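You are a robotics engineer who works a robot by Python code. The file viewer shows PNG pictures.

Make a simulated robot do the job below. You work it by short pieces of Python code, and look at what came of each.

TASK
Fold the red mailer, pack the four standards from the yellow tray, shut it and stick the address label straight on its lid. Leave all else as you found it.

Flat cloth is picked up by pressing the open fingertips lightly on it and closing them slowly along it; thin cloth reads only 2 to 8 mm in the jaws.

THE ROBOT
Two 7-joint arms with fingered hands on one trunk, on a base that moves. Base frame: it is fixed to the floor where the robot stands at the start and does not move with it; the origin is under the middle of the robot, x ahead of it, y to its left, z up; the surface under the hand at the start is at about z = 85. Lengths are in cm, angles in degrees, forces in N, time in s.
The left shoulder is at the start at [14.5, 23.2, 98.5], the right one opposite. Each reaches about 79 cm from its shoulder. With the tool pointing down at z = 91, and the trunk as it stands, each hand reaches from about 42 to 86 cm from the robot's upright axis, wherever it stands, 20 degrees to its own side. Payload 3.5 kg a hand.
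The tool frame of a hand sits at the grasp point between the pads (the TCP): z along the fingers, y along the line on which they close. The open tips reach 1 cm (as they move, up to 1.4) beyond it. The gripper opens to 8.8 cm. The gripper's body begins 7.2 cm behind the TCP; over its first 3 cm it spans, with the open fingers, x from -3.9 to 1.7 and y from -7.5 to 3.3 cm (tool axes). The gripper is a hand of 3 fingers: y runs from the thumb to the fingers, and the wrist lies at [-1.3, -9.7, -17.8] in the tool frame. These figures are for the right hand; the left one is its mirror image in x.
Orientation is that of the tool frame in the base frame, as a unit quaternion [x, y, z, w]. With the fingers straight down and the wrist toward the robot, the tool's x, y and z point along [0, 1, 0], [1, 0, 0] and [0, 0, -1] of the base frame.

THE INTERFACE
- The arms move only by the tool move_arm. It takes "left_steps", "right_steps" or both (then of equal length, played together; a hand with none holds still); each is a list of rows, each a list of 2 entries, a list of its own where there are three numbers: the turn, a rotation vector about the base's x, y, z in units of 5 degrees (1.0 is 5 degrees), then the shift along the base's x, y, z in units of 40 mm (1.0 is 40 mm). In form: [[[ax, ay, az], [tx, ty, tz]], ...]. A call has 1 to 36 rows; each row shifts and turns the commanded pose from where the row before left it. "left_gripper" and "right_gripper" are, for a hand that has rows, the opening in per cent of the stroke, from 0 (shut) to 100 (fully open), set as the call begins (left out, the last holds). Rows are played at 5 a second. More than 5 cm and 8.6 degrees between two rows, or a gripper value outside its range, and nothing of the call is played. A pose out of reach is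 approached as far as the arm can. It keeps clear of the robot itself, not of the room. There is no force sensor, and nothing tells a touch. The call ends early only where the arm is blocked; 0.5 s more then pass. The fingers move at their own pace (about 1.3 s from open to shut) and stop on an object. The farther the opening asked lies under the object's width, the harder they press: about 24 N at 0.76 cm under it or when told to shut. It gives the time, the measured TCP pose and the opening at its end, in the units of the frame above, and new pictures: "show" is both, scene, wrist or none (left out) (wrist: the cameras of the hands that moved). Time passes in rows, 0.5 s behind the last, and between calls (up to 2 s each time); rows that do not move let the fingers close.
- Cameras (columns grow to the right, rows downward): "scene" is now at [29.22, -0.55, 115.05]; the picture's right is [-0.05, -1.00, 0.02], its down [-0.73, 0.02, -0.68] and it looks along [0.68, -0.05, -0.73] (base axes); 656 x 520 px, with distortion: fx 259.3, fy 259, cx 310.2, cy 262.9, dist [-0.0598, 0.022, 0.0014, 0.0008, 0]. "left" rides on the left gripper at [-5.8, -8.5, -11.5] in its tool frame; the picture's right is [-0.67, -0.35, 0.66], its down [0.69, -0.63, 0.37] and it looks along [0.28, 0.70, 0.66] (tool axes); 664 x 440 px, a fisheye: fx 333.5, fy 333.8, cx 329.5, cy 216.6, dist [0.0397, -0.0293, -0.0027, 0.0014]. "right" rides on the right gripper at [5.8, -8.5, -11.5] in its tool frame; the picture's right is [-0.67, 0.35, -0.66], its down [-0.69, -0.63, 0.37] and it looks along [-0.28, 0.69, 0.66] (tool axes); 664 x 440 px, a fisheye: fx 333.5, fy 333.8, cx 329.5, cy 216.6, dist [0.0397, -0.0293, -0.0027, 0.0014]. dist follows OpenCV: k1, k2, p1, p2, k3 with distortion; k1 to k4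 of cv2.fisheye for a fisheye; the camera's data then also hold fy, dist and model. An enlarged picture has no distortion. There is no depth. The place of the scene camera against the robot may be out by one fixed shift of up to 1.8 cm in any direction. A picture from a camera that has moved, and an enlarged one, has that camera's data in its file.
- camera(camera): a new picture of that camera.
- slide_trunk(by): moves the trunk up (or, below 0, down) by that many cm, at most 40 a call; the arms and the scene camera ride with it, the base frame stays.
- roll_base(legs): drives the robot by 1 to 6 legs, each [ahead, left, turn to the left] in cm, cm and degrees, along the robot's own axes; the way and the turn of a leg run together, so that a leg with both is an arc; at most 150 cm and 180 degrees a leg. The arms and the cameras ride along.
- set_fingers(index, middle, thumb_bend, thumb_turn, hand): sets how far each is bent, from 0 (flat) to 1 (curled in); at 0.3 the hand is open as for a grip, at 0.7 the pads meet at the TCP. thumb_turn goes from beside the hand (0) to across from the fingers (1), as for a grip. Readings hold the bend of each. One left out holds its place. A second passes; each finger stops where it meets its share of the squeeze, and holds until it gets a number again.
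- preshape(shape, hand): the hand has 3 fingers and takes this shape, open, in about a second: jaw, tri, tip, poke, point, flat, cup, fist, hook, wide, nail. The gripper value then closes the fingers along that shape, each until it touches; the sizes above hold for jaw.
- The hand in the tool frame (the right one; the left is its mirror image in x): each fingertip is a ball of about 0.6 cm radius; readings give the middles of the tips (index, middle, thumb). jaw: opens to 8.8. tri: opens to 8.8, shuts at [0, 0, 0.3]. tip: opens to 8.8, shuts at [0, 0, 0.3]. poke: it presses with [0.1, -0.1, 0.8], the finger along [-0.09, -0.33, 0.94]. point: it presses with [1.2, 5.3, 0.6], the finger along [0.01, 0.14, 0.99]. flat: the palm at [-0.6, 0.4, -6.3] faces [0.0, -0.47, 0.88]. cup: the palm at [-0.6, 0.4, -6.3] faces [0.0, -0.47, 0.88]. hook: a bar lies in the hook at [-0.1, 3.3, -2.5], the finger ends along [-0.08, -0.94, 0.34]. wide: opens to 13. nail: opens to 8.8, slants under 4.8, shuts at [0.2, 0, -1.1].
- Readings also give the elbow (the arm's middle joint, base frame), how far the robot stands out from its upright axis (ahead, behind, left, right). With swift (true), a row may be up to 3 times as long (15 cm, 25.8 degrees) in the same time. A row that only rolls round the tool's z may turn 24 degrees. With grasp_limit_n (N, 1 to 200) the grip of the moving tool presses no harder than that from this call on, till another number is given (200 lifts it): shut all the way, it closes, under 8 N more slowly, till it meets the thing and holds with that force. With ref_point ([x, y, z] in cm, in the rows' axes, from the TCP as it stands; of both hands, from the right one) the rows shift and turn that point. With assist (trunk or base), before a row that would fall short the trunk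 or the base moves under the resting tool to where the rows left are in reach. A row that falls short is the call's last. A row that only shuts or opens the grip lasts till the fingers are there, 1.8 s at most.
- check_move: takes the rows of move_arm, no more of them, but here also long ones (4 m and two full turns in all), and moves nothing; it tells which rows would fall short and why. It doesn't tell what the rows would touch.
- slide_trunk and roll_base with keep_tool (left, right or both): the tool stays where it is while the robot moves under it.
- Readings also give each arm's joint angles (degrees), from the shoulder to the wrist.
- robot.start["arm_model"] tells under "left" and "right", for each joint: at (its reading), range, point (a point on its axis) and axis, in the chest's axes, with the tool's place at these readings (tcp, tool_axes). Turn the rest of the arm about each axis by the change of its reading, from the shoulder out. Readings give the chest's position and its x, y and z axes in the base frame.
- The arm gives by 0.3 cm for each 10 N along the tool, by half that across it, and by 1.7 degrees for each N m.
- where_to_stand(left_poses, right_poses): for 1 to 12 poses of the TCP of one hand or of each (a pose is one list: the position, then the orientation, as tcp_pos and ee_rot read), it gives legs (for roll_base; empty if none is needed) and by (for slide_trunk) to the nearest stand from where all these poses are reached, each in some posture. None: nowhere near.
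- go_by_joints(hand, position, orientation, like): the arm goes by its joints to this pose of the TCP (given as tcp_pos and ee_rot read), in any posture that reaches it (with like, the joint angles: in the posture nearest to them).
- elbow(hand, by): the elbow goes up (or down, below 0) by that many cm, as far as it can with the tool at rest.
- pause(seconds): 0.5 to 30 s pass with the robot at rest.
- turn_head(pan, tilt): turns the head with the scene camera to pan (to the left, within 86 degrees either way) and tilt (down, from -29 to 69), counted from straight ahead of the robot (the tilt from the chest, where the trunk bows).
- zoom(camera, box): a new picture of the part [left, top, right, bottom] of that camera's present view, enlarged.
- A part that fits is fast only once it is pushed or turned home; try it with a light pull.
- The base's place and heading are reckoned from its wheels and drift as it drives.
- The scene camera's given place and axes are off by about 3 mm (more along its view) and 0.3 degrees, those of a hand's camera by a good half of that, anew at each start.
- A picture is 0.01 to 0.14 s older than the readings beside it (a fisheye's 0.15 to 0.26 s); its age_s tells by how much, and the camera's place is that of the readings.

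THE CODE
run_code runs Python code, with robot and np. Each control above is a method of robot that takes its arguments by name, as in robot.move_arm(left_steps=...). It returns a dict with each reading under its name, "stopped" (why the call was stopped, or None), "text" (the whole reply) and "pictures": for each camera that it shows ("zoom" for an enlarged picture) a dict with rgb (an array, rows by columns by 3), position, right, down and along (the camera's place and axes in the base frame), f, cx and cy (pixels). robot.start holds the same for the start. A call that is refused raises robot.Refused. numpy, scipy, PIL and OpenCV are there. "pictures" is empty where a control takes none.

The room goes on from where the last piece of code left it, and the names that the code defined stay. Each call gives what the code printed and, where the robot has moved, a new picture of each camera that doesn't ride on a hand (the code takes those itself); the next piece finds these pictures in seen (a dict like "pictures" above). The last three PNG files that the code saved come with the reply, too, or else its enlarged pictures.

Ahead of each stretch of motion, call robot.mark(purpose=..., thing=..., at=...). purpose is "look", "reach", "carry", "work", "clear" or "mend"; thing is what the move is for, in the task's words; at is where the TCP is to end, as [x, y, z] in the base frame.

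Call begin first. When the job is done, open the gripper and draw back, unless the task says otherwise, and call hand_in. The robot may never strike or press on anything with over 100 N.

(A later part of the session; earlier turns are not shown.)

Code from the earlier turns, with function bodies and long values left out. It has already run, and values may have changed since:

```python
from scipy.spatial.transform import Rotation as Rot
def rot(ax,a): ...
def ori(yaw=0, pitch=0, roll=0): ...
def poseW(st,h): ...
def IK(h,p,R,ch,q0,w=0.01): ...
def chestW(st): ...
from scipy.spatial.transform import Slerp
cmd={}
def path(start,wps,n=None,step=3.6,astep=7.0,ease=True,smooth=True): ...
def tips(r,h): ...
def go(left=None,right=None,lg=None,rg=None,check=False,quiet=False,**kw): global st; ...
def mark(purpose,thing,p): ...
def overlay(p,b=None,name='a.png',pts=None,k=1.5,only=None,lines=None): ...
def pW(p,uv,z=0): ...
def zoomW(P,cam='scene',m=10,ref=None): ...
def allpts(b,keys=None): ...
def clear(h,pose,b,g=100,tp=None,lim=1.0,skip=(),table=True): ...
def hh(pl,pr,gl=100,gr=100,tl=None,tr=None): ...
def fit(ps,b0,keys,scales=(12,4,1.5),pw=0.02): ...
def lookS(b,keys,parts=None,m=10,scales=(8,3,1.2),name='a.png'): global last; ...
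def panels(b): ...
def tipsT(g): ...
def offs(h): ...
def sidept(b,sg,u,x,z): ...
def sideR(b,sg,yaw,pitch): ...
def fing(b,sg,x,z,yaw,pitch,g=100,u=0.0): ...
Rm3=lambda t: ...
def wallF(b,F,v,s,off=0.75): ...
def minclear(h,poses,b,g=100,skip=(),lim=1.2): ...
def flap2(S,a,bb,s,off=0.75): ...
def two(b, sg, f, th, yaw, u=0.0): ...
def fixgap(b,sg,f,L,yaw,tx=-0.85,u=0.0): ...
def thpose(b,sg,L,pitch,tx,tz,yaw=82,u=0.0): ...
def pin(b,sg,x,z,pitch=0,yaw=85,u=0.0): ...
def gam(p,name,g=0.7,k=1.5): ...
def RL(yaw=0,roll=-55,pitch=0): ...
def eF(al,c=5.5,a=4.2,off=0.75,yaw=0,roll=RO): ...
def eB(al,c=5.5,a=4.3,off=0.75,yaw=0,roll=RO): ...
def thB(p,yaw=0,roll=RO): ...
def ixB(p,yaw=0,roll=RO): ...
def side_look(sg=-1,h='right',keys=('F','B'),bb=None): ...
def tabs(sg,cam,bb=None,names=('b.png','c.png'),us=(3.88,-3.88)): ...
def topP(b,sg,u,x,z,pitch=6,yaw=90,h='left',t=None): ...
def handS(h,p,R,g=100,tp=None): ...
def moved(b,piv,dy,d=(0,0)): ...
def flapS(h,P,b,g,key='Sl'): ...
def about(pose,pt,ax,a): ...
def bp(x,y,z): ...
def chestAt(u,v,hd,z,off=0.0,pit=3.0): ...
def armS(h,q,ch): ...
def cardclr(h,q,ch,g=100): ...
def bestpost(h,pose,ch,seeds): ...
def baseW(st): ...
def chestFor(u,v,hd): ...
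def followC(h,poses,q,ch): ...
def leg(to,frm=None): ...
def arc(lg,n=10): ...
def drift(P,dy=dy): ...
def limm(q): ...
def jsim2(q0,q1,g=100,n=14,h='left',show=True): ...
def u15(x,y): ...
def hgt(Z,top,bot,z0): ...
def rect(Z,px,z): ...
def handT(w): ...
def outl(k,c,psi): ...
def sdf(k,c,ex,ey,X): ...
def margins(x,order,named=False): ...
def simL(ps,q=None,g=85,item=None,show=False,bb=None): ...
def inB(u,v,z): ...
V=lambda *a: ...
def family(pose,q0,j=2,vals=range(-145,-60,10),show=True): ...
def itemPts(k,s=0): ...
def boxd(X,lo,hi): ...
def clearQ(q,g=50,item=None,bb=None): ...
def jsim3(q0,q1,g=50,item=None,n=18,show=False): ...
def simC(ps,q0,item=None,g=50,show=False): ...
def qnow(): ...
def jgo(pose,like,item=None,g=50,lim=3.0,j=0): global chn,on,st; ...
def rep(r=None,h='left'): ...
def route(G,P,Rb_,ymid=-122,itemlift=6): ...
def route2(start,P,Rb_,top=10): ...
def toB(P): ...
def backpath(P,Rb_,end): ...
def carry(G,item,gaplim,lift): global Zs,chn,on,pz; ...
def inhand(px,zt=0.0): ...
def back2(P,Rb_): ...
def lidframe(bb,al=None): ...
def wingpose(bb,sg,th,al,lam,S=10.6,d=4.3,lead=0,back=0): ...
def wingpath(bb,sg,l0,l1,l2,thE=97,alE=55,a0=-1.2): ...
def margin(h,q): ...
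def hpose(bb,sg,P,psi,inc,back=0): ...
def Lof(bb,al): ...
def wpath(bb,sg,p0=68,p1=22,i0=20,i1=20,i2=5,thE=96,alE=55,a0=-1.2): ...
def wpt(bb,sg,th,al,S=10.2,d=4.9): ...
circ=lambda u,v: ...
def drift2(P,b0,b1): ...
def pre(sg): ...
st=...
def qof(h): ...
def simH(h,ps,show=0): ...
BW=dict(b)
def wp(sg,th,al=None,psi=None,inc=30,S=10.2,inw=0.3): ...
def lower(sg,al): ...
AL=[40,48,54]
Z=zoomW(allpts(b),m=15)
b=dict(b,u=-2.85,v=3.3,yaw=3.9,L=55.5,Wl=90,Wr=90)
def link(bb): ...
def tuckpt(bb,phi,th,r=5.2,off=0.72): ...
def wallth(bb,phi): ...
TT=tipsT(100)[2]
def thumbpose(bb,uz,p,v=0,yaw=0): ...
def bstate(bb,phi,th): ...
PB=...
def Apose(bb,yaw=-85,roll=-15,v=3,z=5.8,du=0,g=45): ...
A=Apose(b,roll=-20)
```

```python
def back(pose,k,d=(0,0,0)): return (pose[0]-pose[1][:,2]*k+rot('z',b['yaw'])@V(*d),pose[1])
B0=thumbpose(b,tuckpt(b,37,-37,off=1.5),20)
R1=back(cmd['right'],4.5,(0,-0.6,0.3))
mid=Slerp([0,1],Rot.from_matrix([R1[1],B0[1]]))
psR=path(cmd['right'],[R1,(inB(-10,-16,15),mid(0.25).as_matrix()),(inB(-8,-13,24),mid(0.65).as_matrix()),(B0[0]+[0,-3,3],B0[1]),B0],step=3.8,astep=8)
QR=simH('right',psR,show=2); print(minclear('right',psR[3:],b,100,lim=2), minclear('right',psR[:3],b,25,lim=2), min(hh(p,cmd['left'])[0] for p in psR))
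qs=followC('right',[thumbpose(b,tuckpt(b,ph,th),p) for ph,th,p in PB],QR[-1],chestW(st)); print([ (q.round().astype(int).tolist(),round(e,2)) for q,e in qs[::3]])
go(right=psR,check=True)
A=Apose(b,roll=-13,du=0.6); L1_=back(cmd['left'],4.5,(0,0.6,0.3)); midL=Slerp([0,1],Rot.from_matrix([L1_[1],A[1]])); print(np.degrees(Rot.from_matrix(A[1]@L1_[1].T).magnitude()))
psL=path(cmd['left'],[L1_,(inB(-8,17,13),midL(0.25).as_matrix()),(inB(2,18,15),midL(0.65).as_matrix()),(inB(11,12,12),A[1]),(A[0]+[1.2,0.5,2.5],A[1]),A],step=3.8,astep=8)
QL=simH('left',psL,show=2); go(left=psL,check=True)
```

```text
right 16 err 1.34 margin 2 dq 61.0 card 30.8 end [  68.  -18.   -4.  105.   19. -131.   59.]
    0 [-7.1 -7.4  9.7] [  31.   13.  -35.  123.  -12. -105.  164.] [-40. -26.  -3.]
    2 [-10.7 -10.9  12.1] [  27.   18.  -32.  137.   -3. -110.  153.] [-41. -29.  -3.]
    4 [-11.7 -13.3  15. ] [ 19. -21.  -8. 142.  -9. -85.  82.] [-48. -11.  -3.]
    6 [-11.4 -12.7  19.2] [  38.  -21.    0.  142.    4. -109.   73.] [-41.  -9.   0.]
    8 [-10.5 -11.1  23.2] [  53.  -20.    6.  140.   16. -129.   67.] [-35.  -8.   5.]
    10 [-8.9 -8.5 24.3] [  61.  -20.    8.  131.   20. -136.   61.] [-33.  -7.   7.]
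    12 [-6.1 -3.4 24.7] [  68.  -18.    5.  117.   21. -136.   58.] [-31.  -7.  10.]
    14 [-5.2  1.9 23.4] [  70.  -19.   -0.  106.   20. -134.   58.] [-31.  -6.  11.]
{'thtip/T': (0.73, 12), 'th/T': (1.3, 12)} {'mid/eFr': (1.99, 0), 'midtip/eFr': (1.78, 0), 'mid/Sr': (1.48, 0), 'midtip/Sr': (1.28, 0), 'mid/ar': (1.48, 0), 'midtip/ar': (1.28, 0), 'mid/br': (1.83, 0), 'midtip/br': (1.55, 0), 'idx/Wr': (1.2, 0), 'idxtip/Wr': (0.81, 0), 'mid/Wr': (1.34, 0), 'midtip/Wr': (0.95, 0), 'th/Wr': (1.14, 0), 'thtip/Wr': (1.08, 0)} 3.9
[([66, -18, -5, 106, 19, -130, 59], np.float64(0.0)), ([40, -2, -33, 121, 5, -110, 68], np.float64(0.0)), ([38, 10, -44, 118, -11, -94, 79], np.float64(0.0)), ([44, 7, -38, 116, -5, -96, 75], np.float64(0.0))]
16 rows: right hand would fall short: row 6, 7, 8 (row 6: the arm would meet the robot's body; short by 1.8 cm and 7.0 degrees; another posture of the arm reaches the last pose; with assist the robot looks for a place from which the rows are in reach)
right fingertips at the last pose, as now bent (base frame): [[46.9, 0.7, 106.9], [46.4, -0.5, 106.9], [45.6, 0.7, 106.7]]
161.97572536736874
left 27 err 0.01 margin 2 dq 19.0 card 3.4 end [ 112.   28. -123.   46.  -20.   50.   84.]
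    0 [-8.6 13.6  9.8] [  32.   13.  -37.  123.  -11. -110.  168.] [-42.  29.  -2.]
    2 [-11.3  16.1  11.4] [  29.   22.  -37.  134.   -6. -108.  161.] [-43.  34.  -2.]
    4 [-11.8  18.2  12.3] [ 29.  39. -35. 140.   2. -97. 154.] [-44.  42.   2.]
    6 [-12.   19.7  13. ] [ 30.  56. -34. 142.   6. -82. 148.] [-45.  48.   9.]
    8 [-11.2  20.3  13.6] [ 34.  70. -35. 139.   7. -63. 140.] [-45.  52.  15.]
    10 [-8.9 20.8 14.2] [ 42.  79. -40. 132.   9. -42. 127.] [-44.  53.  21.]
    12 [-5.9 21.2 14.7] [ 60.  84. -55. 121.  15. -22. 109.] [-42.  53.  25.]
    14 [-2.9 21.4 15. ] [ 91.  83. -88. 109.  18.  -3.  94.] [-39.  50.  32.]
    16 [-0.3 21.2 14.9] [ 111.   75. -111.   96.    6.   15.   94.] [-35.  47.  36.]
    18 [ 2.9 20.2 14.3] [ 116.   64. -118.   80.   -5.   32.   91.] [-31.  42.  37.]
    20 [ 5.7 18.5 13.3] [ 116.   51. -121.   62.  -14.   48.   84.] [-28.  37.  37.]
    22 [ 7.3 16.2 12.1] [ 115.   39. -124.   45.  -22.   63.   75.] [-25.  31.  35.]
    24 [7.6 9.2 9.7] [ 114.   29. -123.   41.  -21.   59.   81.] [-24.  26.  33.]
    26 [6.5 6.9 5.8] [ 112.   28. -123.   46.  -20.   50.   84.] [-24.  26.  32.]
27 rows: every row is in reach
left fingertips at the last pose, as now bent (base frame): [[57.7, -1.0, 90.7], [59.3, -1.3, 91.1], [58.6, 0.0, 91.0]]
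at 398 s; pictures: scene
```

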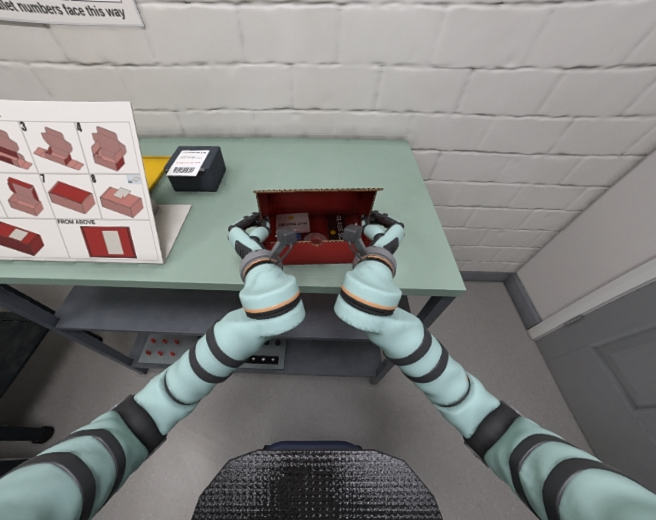

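```python
def Apose2(bb,yaw=85,left=25,roll=-18,v=1.5,z=5.9,du=0):
    R=rot('z',bb['yaw'])@rot('v',roll)@rot('u',-left)@ori(yaw); H,E=link(bb); P=V(bb['u'],bb['v'],0)+rot('z',bb['yaw'])@V(H[0]+1.7+du,v,z); return (P,R)
L1_=back(cmd['left'],3.8,(0,0.6,0.3))
for yaw,left,roll in ((85,25,-18),(85,35,-22),(70,30,-15)):
    A=Apose2(b,yaw,left,roll); midL=Slerp([0,1],Rot.from_matrix([L1_[1],A[1]])); print('---',yaw,left,roll,A[1][:,2].round(2),np.degrees(Rot.from_matrix(A[1]@L1_[1].T).magnitude()).round(),clear('left',A,bstate(b,28,81),10,lim=2.0))
    psL=path(cmd['left'],[L1_,(inB(-6,16.5,12),midL(0.15).as_matrix()),(inB(3,17,14),midL(0.55).as_matrix()),(inB(11.5,11,11),A[1]),(A[0]+[1.5,1,1.5],A[1]),A],step=3.8,astep=8)
    QL=simH('left',psL); S,r,pts=armS('left',QL[-1],chestW(st)); print(pts[3].round(),pts[5].round())
    for ph,th,p in ((27,81,45),(12,-12,27),(25,-25,23)):
        B_=thumbpose(b,tuckpt(b,ph,th),p); nm,C,Rr=handS('right',*B_,100); print('  hh',hh(B_,A),'forearm',(np.linalg.norm(S[:,None]-C,axis=2)-r[:,None]-Rr).min().round(1))
R1=back(cmd['right'],3.8,(0,-0.6,0.3))
for yawB in (0,20):
    B0=thumbpose(b,tuckpt(b,37,-37,off=1.5),20,yaw=yawB); mid=Slerp([0,1],Rot.from_matrix([R1[1],B0[1]]))
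    psR=path(cmd['right'],[R1,(inB(-5,-17,13),mid(0.15).as_matrix()),(inB(0,-16,21),mid(0.55).as_matrix()),(inB(0,-8,25),mid(0.9).as_matrix()),B0],step=3.8,astep=8)
    QR=simH('right',psR,show=3); print(minclear('right',psR[3:],b,100,lim=2), min(hh(p,cmd['left'])[0] for p in psR)); go(right=psR,check=True)
    qs=followC('right',[thumbpose(b,tuckpt(b,ph,th),p,yaw=yawB) for ph,th,p in PB],QR[-1],chestW(st)); print([ (q.round().astype(int).tolist(),round(e,2)) for q,e in qs[::3]])
```

```text
--- 85 25 -18 [ 0.31 -0.4  -0.86] 57.0 {'idx/B': 1.34, 'idxtip/B': 1.87, 'mid/B': -0.26, 'midtip/B': 0.6, 'th/B': 0.46, 'thtip/B': 0.86, 'idx/L': 1.34, 'mid/L': -0.25, 'midtip/L': 1.69, 'th/L': 0.46, 'thtip/L': 1.02, 'palm/L': 1.91}
left 13 err 0.0 margin 4 dq 18.0 card 9.3 end [  81.   -7.    3.   49.   28. -124.  153.]
[-27.  15.  16.] [-2.  4. 25.]
  hh (np.float64(-2.3), 'idx', 'cam') forearm -2.1
  hh (np.float64(-1.7), 'idx', 'cam') forearm -2.3
  hh (np.float64(-0.7), 'idxtip', 'cam') forearm -4.3
--- 85 35 -22 [ 0.35 -0.55 -0.76] 55.0 {'idx/B': 1.25, 'idxtip/B': 1.95, 'mid/B': -0.47, 'midtip/B': 0.73, 'th/B': 0.35, 'thtip/B': 0.77, 'palm/B': 1.99, 'idx/L': 1.25, 'mid/L': -0.47, 'midtip/L': 1.9, 'th/L': 0.35, 'thtip/L': 0.87, 'palm/L': 0.93}
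left 13 err 0.0 margin 4 dq 16.0 card 8.8 end [  73.   -4.    0.   62.   35. -121.  150.]
[-28.  17.  12.] [-4.  7. 24.]
  hh (np.float64(-2.4), 'mid', 'cam') forearm -1.4
  hh (np.float64(-2.6), 'mid', 'cam') forearm -0.1
  hh (np.float64(-0.1), 'mid', 'wrist') forearm -1.9
--- 70 30 -15 [ 0.26 -0.48 -0.84] 56.0 {'mid/B': 0.45, 'midtip/B': 0.9, 'th/B': 0.19, 'thtip/B': 0.59, 'mid/L': 0.45, 'midtip/L': 1.89, 'th/L': 0.19, 'thtip/L': 0.78}
left 13 err 0.0 margin 4 dq 16.0 card 8.8 end [  74.   -2.   -6.   60.   37. -120.  141.]
[-27.  18.  13.] [-4.  6. 24.]
  hh (np.float64(-1.9), 'mid', 'cam') forearm -0.8
  hh (np.float64(-2.0), 'mid', 'cam') forearm -0.6
  hh (np.float64(-0.7), 'mid', 'wrist') forearm -2.7
right 16 err 0.0 margin 8 dq 11.0 card 30.8 end [  80.   20.  -34.  106.   70. -141.  109.]
    0 [-7.4 -7.3  9.7] [  30.   12.  -35.  124.  -12. -105.  164.] [-40. -26.  -3.]
    3 [ -6.2 -14.   13.7] [  33.   27.  -23.  133.   12. -106.  144.] [-38. -33.   0.]
    6 [ -2.5 -13.3  18.8] [  48.   33.  -18.  127.   36. -112.  126.] [-31. -34.   6.]
    9 [ -1.8 -11.1  22.8] [  62.   35.  -18.  121.   56. -121.  112.] [-27. -33.  12.]
    12 [-2.3 -4.5 25. ] [  76.   29.  -25.  110.   69. -134.  104.] [-23. -27.  18.]
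    15 [-5.2  3.1 21.7] [  80.   20.  -34.  106.   70. -141.  109.] [-23. -22.  18.]
{'thtip/T': (0.73, 12), 'th/T': (1.3, 12)} 3.8
16 rows: every row is in reach
right fingertips at the last pose, as now bent (base frame): [[46.9, 0.7, 106.9], [46.4, -0.6, 106.9], [45.6, 0.6, 106.7]]
[([79, 20, -35, 107, 69, -140, 109], np.float64(0.0)), ([66, 26, -57, 122, 42, -130, 119], np.float64(0.0)), ([67, 30, -71, 119, 22, -121, 126], np.float64(0.0)), ([73, 31, -66, 118, 27, -119, 122], np.float64(0.0))]
right 17 err 0.0 margin 8 dq 10.0 card 28.6 end [  85.   35.  -43.  109.   72. -105.   88.]
    0 [-7.4 -7.4  9.8] [  30.   12.  -35.  124.  -12. -105.  164.] [-40. -26.  -3.]
    3 [ -6.3 -14.   13.5] [  32.   32.  -24.  134.   11. -100.  146.] [-38. -35.   1.]
    6 [ -2.8 -13.4  18.3] [ 45.  45. -21. 129.  34. -95. 126.] [-33. -39.   9.]
    9 [ -1.8 -11.8  22.2] [ 58.  53. -23. 123.  55. -91. 105.] [-30. -41.  16.]
    12 [-2.2 -6.2 24.9] [ 75.  49. -31. 114.  71. -97.  87.] [-25. -37.  21.]
    15 [-4.8  2.8 22.7] [  84.   38.  -41.  109.   73. -104.   87.] [-22. -30.  23.]
{'thtip/T': (0.73, 13), 'th/T': (1.3, 13)} 3.9
17 rows: every row is in reach
right fingertips at the last pose, as now bent (base frame): [[47.0, 2.5, 106.9], [46.9, 1.1, 106.9], [45.9, 2.0, 106.7]]
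[([84, 35, -44, 109, 71, -105, 88], np.float64(0.0)), ([66, 37, -56, 126, 36, -97, 97], np.float64(0.0)), ([60, 39, -65, 124, 7, -84, 102], np.float64(0.0)), ([66, 40, -61, 122, 16, -83, 100], np.float64(0.0))]
at 398 s; pictures: scene
```

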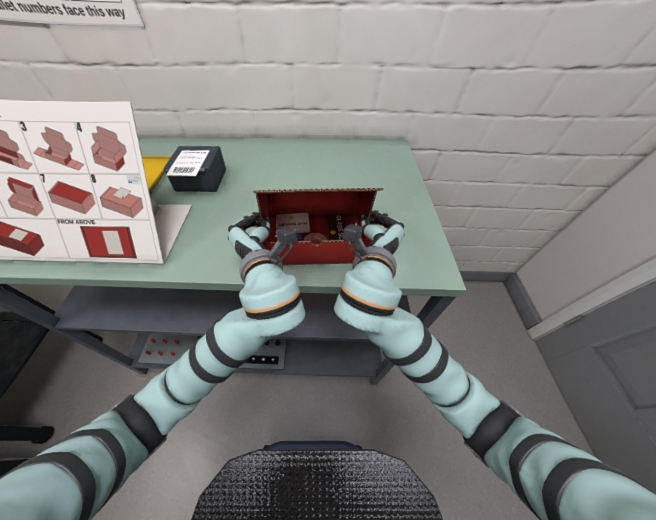

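```python
YB=10
B0=thumbpose(b,tuckpt(b,37,-37,off=1.7),20,yaw=YB); mid=Slerp([0,1],Rot.from_matrix([R1[1],B0[1]]))
psR=path(cmd['right'],[R1,(inB(-5,-17,13),mid(0.15).as_matrix()),(inB(0,-16,21),mid(0.55).as_matrix()),(inB(-0.5,-8,25.5),mid(0.9).as_matrix()),B0],step=3.8,astep=8)
print(minclear('right',psR[3:],b,100,lim=2), minclear('right',psR[:3],b,100,lim=1),min(hh(p,cmd['left'])[0] for p in psR)); go(right=psR,check=True)
mark('reach','mailer tuck flap',B0[0])
go(right=[cmd['right']],rg=22,quiet=True); rep(h='right'); rep()
assert st['right_finger_gap']>1.2
go(right=psR[:3],quiet=True); rep(h='right')
Z=zoomW(allpts(b),m=15); overlay(Z,b,'a.png')
```

```text
{'th/T': (1.5, 12), 'thtip/T': (0.93, 12)} {} 3.9
16 rows: every row is in reach
right fingertips at the last pose, as now bent (base frame): [[47.2, 1.6, 107.0], [46.8, 0.2, 107.1], [45.9, 1.3, 106.8]]
   right [-5.09 -6.58  9.2 ] err [ 0.26 -0.01 -0.02] gap 2.34 q [  33.   12.  -35.  118.  -12. -103.  166.] elb [-39. -25.  -2.] t 399.3 None
   left [-6.45 13.2   9.09] err [ 0.13  0.25 -0.13] gap 0.01 q [  35.   13.  -38.  118.  -12. -108.  171.] elb [-41.  29.  -2.] t 399.3 None
   right [ -7.09 -13.19  12.06] err [ 0.21  0.11 -0.24] gap 2.07 q [ 27.  20. -23. 133.  -0. -98. 144.] elb [-41. -30.  -2.] t 400.5 None
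at 400 s; pictures: scene, a.png
```

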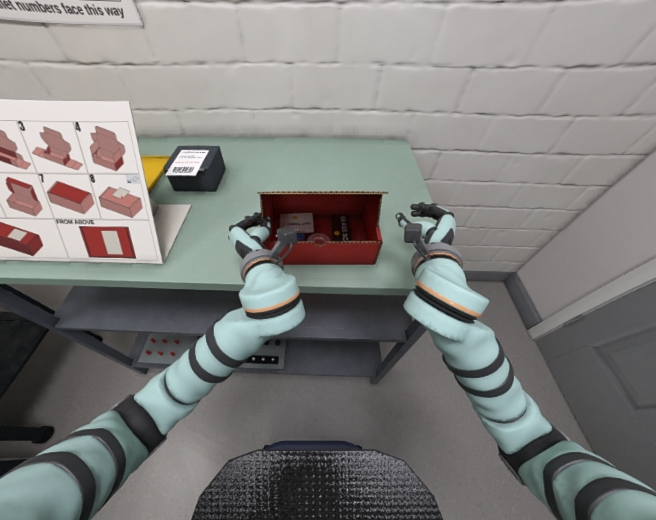

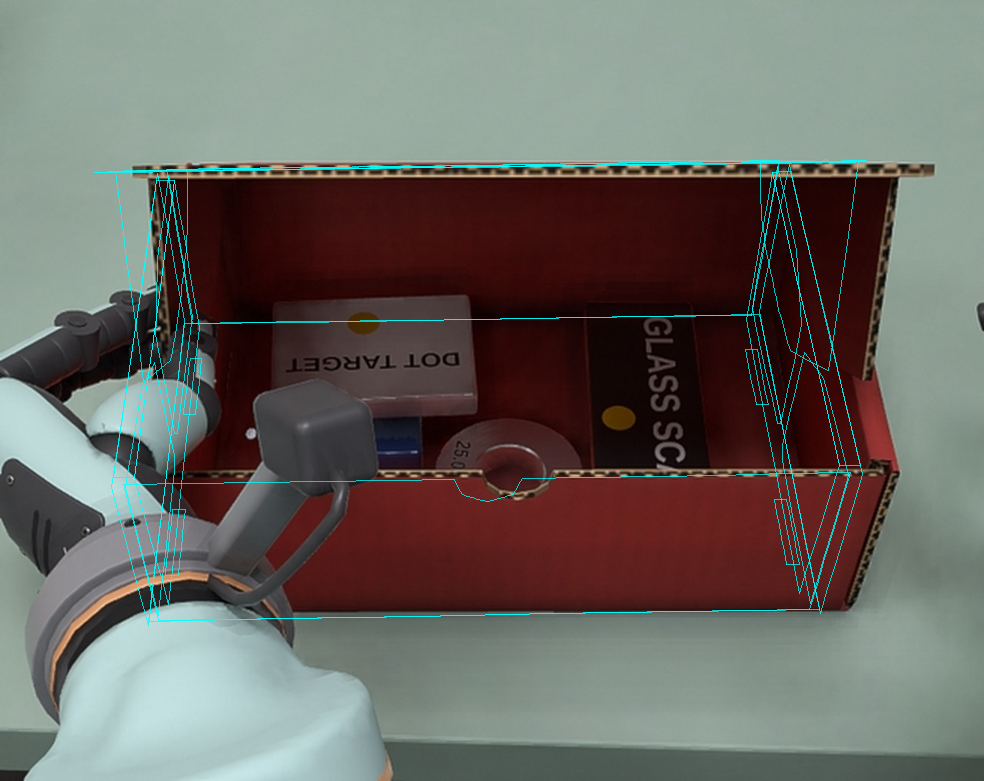

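```python
pr=robot.camera(camera='right')['pictures']['right']
b=fit([Z],dict(b,u=-2.55,v=2.3,yaw=2.7,L=56),['u','v','yaw','L'],scales=(6,3,1.2)); overlay(Z,b,'b.png'); overlay(pr,b,'c.png')
phi0=90-lidframe(b)[4]; print(phi0)
B0=thumbpose(b,tuckpt(b,phi0,-phi0,off=1.6),20,yaw=YB); Rn=cmd['right'][1]; mid=Slerp([0,1],Rot.from_matrix([Rn,B0[1]]))
psR=path(cmd['right'],[(inB(0,-16,21),mid(0.5).as_matrix()),(inB(-0.5,-8,25.5),mid(0.9).as_matrix()),B0],step=3.8,astep=8)
print(minclear('right',psR,b,100,lim=2),min(hh(p,cmd['left'])[0] for p in psR)); go(right=psR,check=True)
```

```text
fit {'u': -2.6, 'v': 2.28, 'yaw': 2.74, 'L': 56.5} med px 3.25
36.24760074252304
{'thtip/Wr': (1.54, 2), 'th/L': (1.78, 2), 'thtip/L': (1.27, 2), 'th/T': (1.49, 13), 'thtip/T': (0.91, 13)} 9.8
14 rows: every row is in reach
right fingertips at the last pose, as now bent (base frame): [[47.8, 0.5, 107.3], [47.7, -0.9, 107.3], [44.7, 0.6, 106.3]]
at 400 s; pictures: scene, b.png, c.png
```

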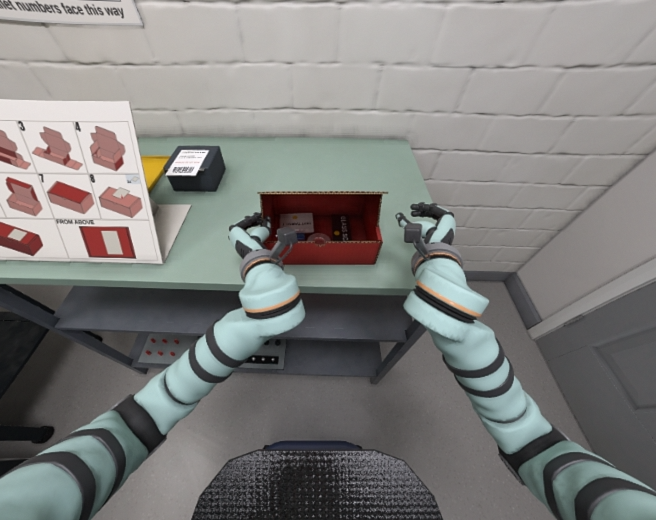

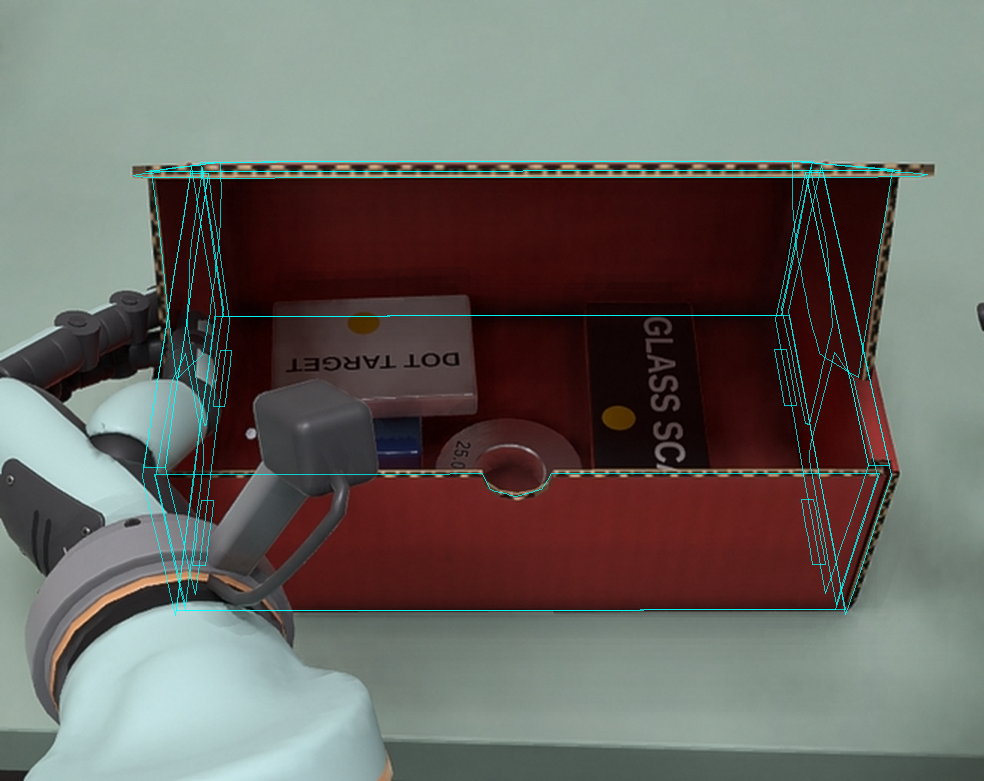

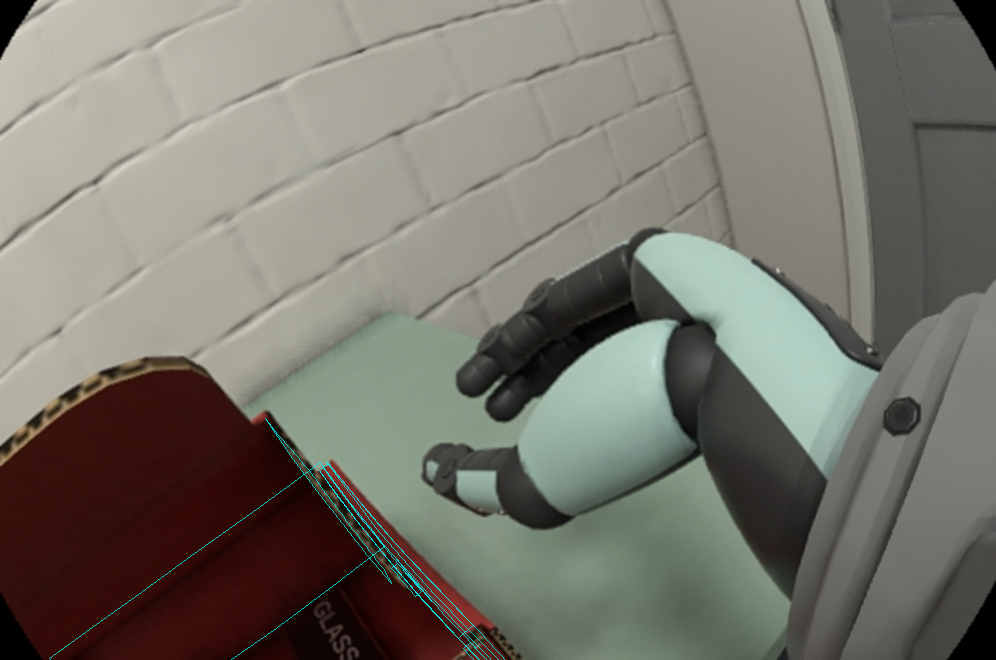

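```python
mark('reach','mailer tuck flap',B0[0])
go(right=psR,rg=100,grasp_limit_n=200,quiet=True); rep(h='right'); print(toB(tips(st,'right')))
L1_=back(cmd['left'],3.8,(0,0.4,0.3))
psL=path(cmd['left'],[L1_,(inB(-5,17,12),L1_[1])],n=4); print(minclear('left',psL,b,22,lim=1.0))
mark('clear','mailer wings',psL[-1][0])
go(left=[cmd['left']],lg=22,grasp_limit_n=200,quiet=True); rep()
assert st['left_finger_gap']>1.2
A=Apose(b,roll=-13,du=0.8); midL=Slerp([0,1],Rot.from_matrix([L1_[1],A[1]]))
psL=path(cmd['left'],[L1_,(inB(-5,17,12),midL(0.06).as_matrix())],n=4)
go(left=psL,quiet=True); rep()
b=lookS(b,['u','v','yaw','L'],m=15,name='a.png')
pl=robot.camera(camera='left')['pictures']['left']; overlay(pl,b,'b.png')
```

```text
right [-5.11  3.1  21.44] err [ 0.09  0.14 -0.19] gap 8.8 q [  79.   25.  -34.  109.   69. -128.   98.] elb [-22. -24.  18.] t 403.8 None
[[ 2.16  2.21 22.99]
 [ 2.48  0.84 22.73]
 [-7.11  0.2  19.54]]
{'th/Wl': (0.79, 0), 'thtip/Wl': (0.34, 0)}
   left [-6.5  12.85  8.89] err [ 0.08 -0.09 -0.33] gap 2.05 q [  34.   13.  -38.  118.  -12. -108.  170.] elb [-41.  29.  -2.] t 405.1 None
   left [-8.2  19.08 11.65] err [ 0.2   0.05 -0.35] gap 2.04 q [ 27.  21. -27. 131.  -7. -95. 150.] elb [-45.  34.  -2.] t 406.5 None
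fit {'u': -2.43, 'v': 2.21, 'yaw': 2.26, 'L': 56.92} med px 3.18
at 407 s; pictures: scene, a.png, b.png
```

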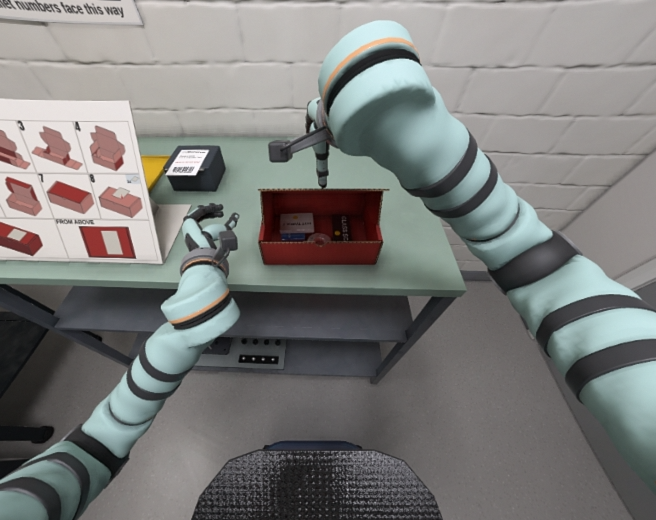

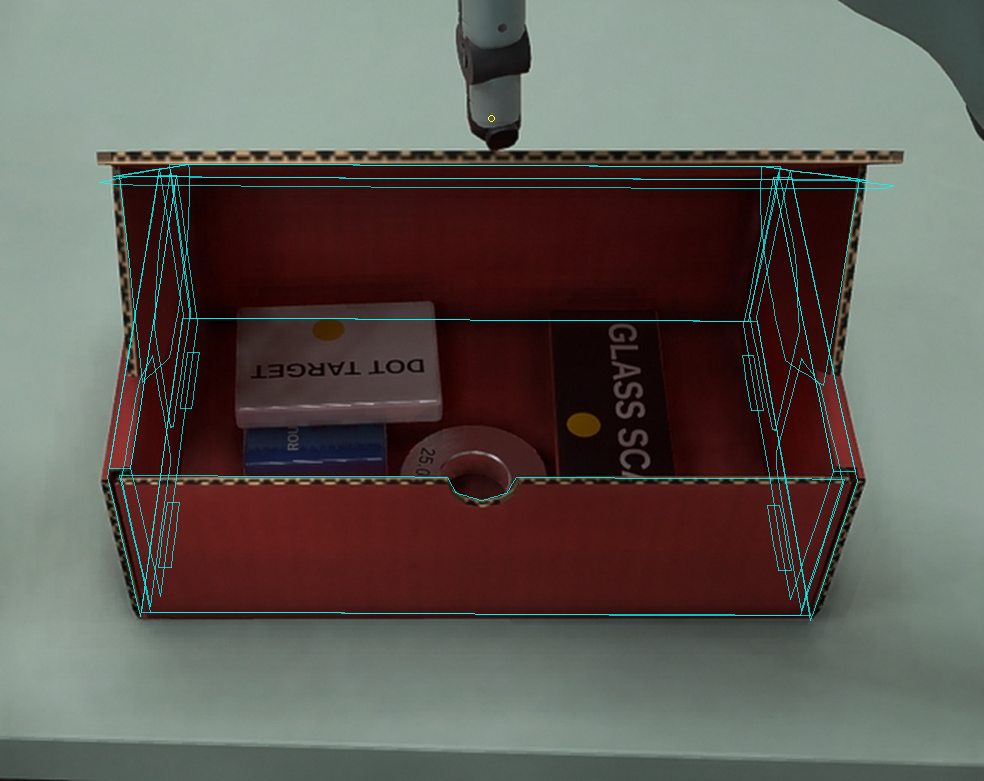

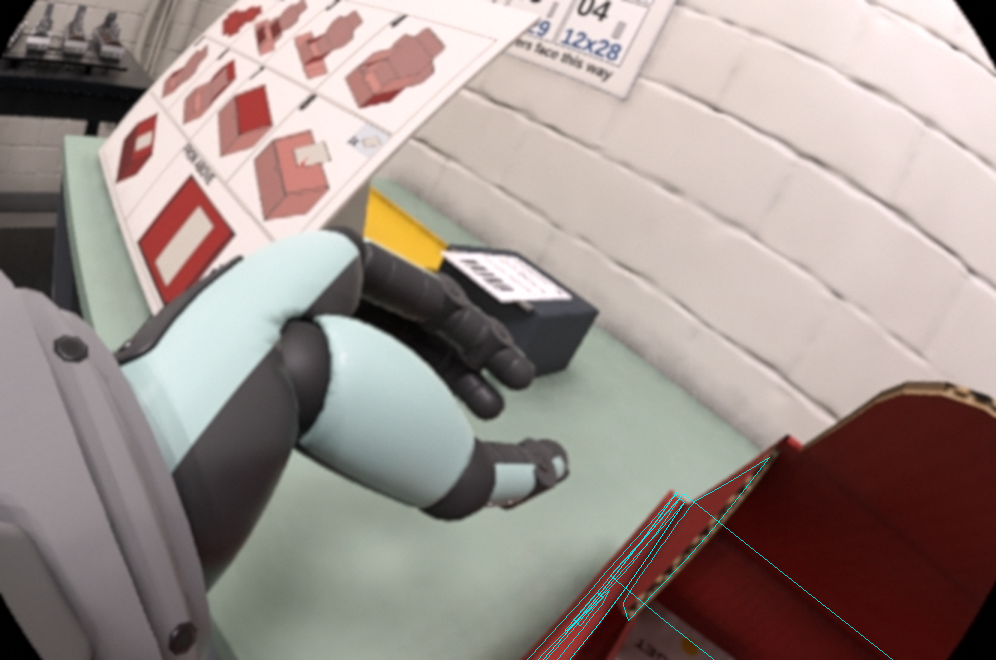

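```python
Z=last[0]
Cb=np.array([pW(Z,u15(*q),-0.35) for q in [(140,617),(812,620)]]); Ct=np.array([pW(Z,u15(*q),6.76) for q in [(121,480),(846,483),(482,481)]])
print(Cb,np.linalg.norm(Cb[1]-Cb[0]),Ct,np.linalg.norm(Ct[1]-Ct[0]))
yw=np.degrees(np.arctan2(*(-(Ct[0]-Ct[1])[0],(Ct[0]-Ct[1])[1]))); c=Ct[2]+rot('z',yw)@V(7.38,0,0); c2=Cb.mean(0)+rot('z',yw)@V(7.45,0,0); print(yw,c,c2)
b.update(u=float((c[0]+c2[0])/2),v=float((c[1]+c2[1])/2),yaw=float(yw),L=55)
A=Apose(b,roll=-13,du=1.0); midL=Slerp([0,1],Rot.from_matrix([cmd['left'][1],A[1]]))
psL=path(cmd['left'],[(inB(-1,18,14),midL(0.25).as_matrix()),(inB(5,15,15),midL(0.65).as_matrix()),(inB(10.5,8,12.5),midL(0.95).as_matrix()),(A[0]+[0.5,0.3,2.5],A[1]),A],step=3.8,astep=8.3)
QL=simH('left',psL,show=4)
sch=[(38,-38,20,1.0),(33,-33,21,.72),(26,-26,23,.72),(19,-19,25,.72),(12,-12,27,.72),(6,-6,29,.72),(2,-2,31,.72),(0,2,32,.72)]
psB=[thumbpose(b,tuckpt(b,ph,th,off=o),p,yaw=YB) for ph,th,p,o in sch]; simH('right',psB)
for i,pl_ in enumerate(psL):
    j=min(i,len(sch)-1); bb=bstate(b,sch[j][0],sch[j][1]); c_=clear('left',pl_,bb,45,lim=2.0); print(i,hh(psB[j],pl_),c_)
go(left=psL,right=psB,check=True)
```

```text
[[-10.38  13.42  -0.35]
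 [ -9.44  -9.62  -0.35]] 23.06019762938781 [[-10.42  13.     6.76]
 [ -9.51  -9.24   6.76]
 [ -9.94   1.92   6.76]] 22.252941302810978
2.3331978081473177 [-2.57  2.22  6.76] [-2.46  2.21 -0.35]
left 22 err 0.01 margin 12 dq 19.0 card 5.8 end [ 113.   22. -132.   39.   -8.   55.   77.]
    0 [-8.  19.2 12.3] [ 28.  24. -26. 132.  -4. -94. 147.] [-44.  35.  -2.]
    4 [-4.6 20.1 13.9] [ 35.  51. -27. 127.  10. -65. 130.] [-42.  47.   8.]
    8 [-1.5 19.4 14.7] [ 55.  70. -45. 115.  21. -31. 103.] [-39.  50.  19.]
    12 [ 1.7 17.5 15. ] [ 106.   71. -104.   96.   27.    6.   83.] [-33.  46.  34.]
    16 [ 6.3 13.8 13.9] [ 120.   46. -127.   65.    4.   40.   83.] [-27.  34.  38.]
    20 [7.7 5.8 7.6] [ 114.   22. -133.   36.   -9.   58.   77.] [-24.  23.  32.]
right 8 err 0.0 margin 18 dq 6.0 card 30.5 end [  63.   30.  -54.  126.   38. -117.  106.]
0 (np.float64(14.1), 'thtip', 'thtip') {}
1 (np.float64(13.9), 'thtip', 'thtip') {}
2 (np.float64(14.1), 'midtip', 'thtip') {}
3 (np.float64(13.1), 'midtip', 'thtip') {}
4 (np.float64(12.6), 'midtip', 'thtip') {}
5 (np.float64(12.6), 'midtip', 'thtip') {}
6 (np.float64(12.9), 'midtip', 'thtip') {}
7 (np.float64(13.2), 'midtip', 'thtip') {}
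8 (np.float64(13.6), 'midtip', 'thtip') {}
9 (np.float64(13.9), 'midtip', 'thtip') {}
10 (np.float64(14.2), 'midtip', 'thtip') {}
11 (np.float64(14.5), 'midtip', 'thtip') {}
12 (np.float64(14.2), 'mid', 'midtip') {}
13 (np.float64(13.9), 'mid', 'midtip') {}
14 (np.float64(13.8), 'midtip', 'midtip') {}
15 (np.float64(13.7), 'midtip', 'midtip') {}
16 (np.float64(13.6), 'midtip', 'mid') {}
17 (np.float64(13.1), 'mid', 'mid') {}
18 (np.float64(12.2), 'mid', 'palm') {}
19 (np.float64(10.8), 'mid', 'palm') {}
20 (np.float64(8.4), 'mid', 'flange') {'idx/B': 1.83, 'idxtip/B': 1.85, 'th/B': 1.86, 'thtip/B': 1.86, 'idx/L': 1.83, 'idxtip/L': 1.85, 'th/L': 1.86, 'thtip/L': 1.86}
21 (np.float64(7.3), 'mid', 'flange') {'idx/B': 0.92, 'idxtip/B': 1.46, 'th/B': 0.88, 'thtip/B': 1.45, 'idx/L': 0.92, 'idxtip/L': 1.88, 'th/L': 0.88, 'thtip/L': 1.81}
22 rows: every row is in reach
left fingertips at the last pose, as now bent (base frame): [[57.8, -3.6, 90.8], [59.2, -3.9, 91.1], [59.1, -0.6, 90.9]]
right fingertips at the last pose, as now bent (base frame): [[45.7, 1.6, 98.1], [45.6, 0.2, 97.9], [37.3, 2.8, 92.9]]
at 407 s; pictures: scene
```

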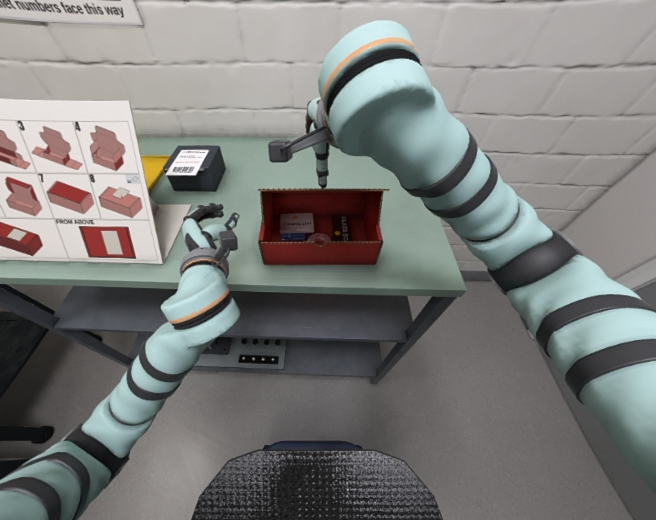

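```python
A=Apose(b,roll=-13,du=1.0,v=1.5)
psL=path(cmd['left'],[(inB(-1,18,14),midL(0.25).as_matrix()),(inB(5,15,15),midL(0.65).as_matrix()),(inB(10.3,7,12.5),midL(0.95).as_matrix()),(A[0]+[0.3,0.3,2.5],A[1]),A],step=3.8,astep=8.3)
go(left=psL,right=psB,check=True)
mark('work','mailer lid',psB[-1][0])
go(left=psL,right=psB,lg=45,quiet=True); rep(); rep(h='right'); print(toB(tips(st,'left')),toB(tips(st,'right')))
b=bstate(b,0,2)
Z=zoomW(allpts(b),m=15); pl=robot.camera(camera='left')['pictures']['left']; pr=robot.camera(camera='right')['pictures']['right']
overlay(Z,b,'a.png'); overlay(pl,b,'b.png',tips(st,'left')); overlay(pr,b,'c.png',tips(st,'right'))
```

```text
22 rows: every row is in reach
left fingertips at the last pose, as now bent (base frame): [[57.2, -5.0, 90.8], [58.7, -5.3, 91.1], [58.5, -2.1, 90.9]]
right fingertips at the last pose, as now bent (base frame): [[45.7, 1.6, 98.1], [45.6, 0.2, 97.9], [37.3, 2.8, 92.9]]
   left [7.44 4.18 5.5 ] err [ 0.08  0.06 -0.3 ] gap 3.89 q [ 110.   21. -124.   36.  -18.   56.   81.] elb [-23.  23.  30.] t 412.2 None
   right [-9.96  2.53 10.03] err [ 0.39 -0.09 -0.19] gap 7.99 q [  62.   30.  -53.  126.   36. -115.  105.] elb [-26. -29.  10.] t 412.2 None
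[[ 9.8  -1.09  5.13]
 [11.3  -0.87  5.51]
 [ 9.81  4.19  5.3 ]] [[ -3.22   1.86  12.52]
 [ -2.83   0.5   12.29]
 [-11.15   0.02   7.43]]
at 414 s; pictures: scene, a.png, b.png, c.png
```

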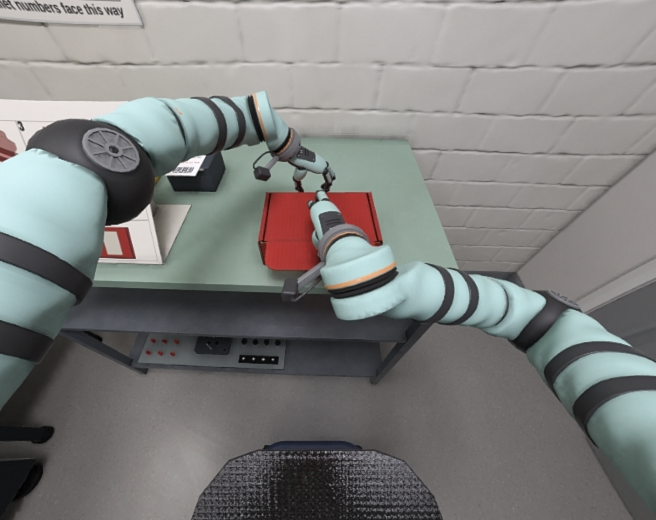

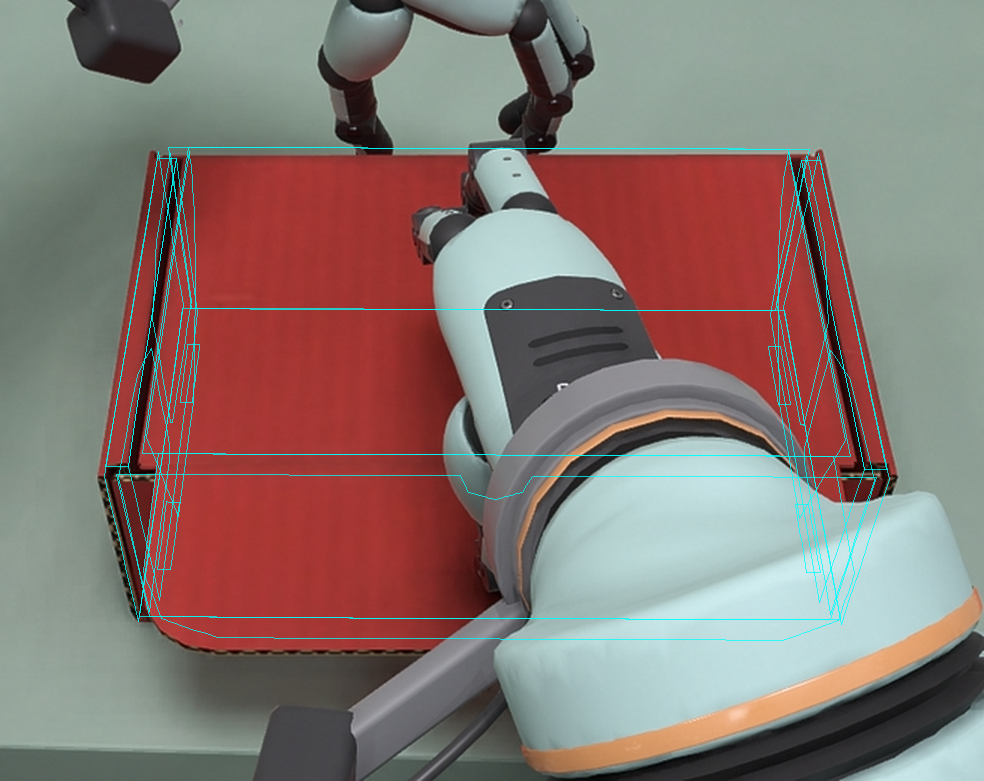

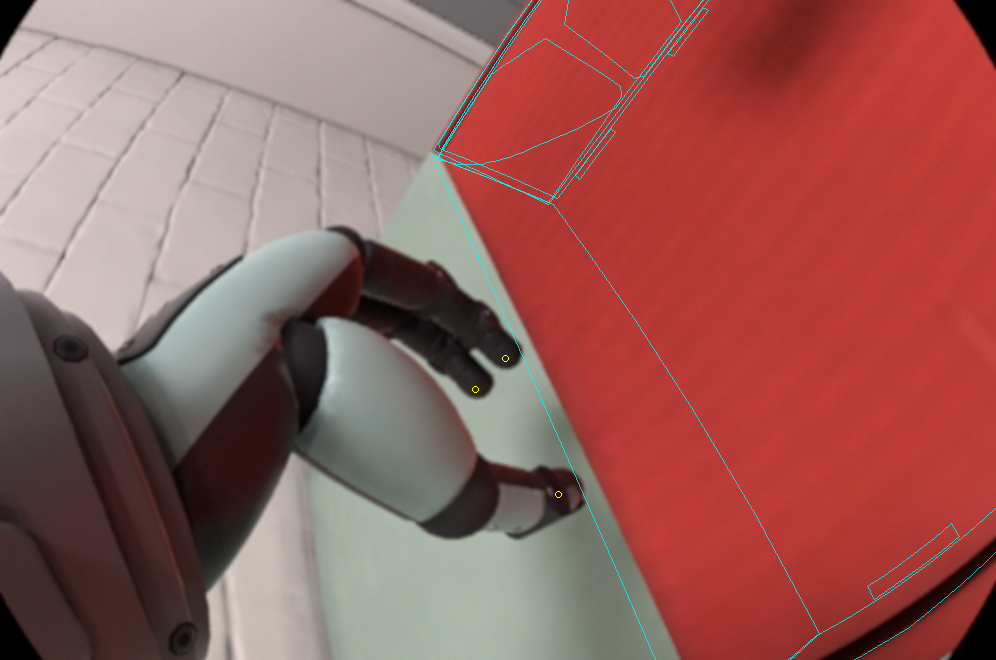

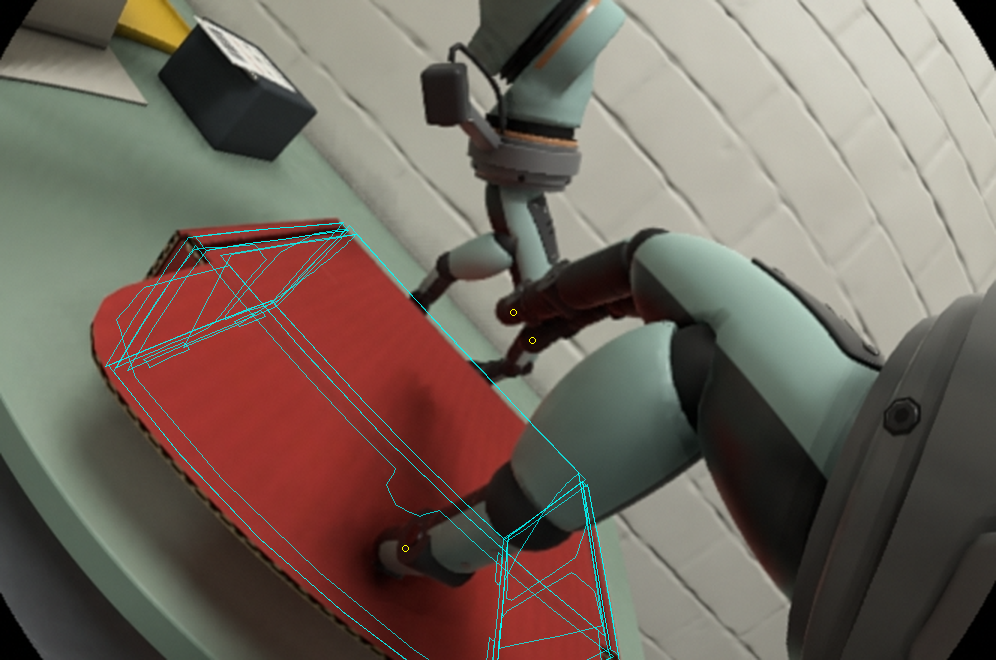

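```python
print(st['right_bend'],st['right_finger_gap'],st['right_tips'] if 'right_tips' in st else [k for k in st if 'right' in k])
b=fit([Z],dict(b,B=90,L=90,T=2),['u','v','yaw','B','L','T'],scales=(6,2.5,1.2)); overlay(Z,b,'a.png',only=('L','T','Sl','Sr','al','ar'))
print(link(b))
P,R=poseW(st,'right'); print(((tips(st,'right')-P)@R).round(2))
Zr=zoomW([inB(-14,-3,6),inB(-14,5,6),inB(-6,-3,8),inB(-6,5,8)],cam='right',m=10); gam(Zr,'b.png',0.8,1.3)
print('hinge from left cam',[toB(pW(pl,u15(*q),6.95)).round(2) for q in [(480,222),(560,385),(640,573)]])
```

```text
[0.3, 0.3, 0.38, 0.97] 7.99 ['right_tcp_pos', 'right_ee_rot', 'right_finger_gap', 'right_shape', 'right_bend', 'right_fingertips', 'right_joint angles', 'right_elbow', "right joints allow a turn about the tool's z of"]
fit {'u': -2.26, 'v': 2.27, 'yaw': 2.89, 'B': 92.28, 'L': 81.07, 'T': 40.68} med px 4.42
(array([7.06, 6.92]), array([-7.48,  6.76]))
[[ 0.5   5.01  0.19]
 [-0.91  5.01  0.46]
 [ 0.05 -4.58  0.21]]
hinge from left cam [array([ 6.67, -4.51,  6.95]), array([6.74, 2.71, 6.95]), array([6.98, 7.52, 6.95])]
at 416 s; pictures: a.png, b.png
```

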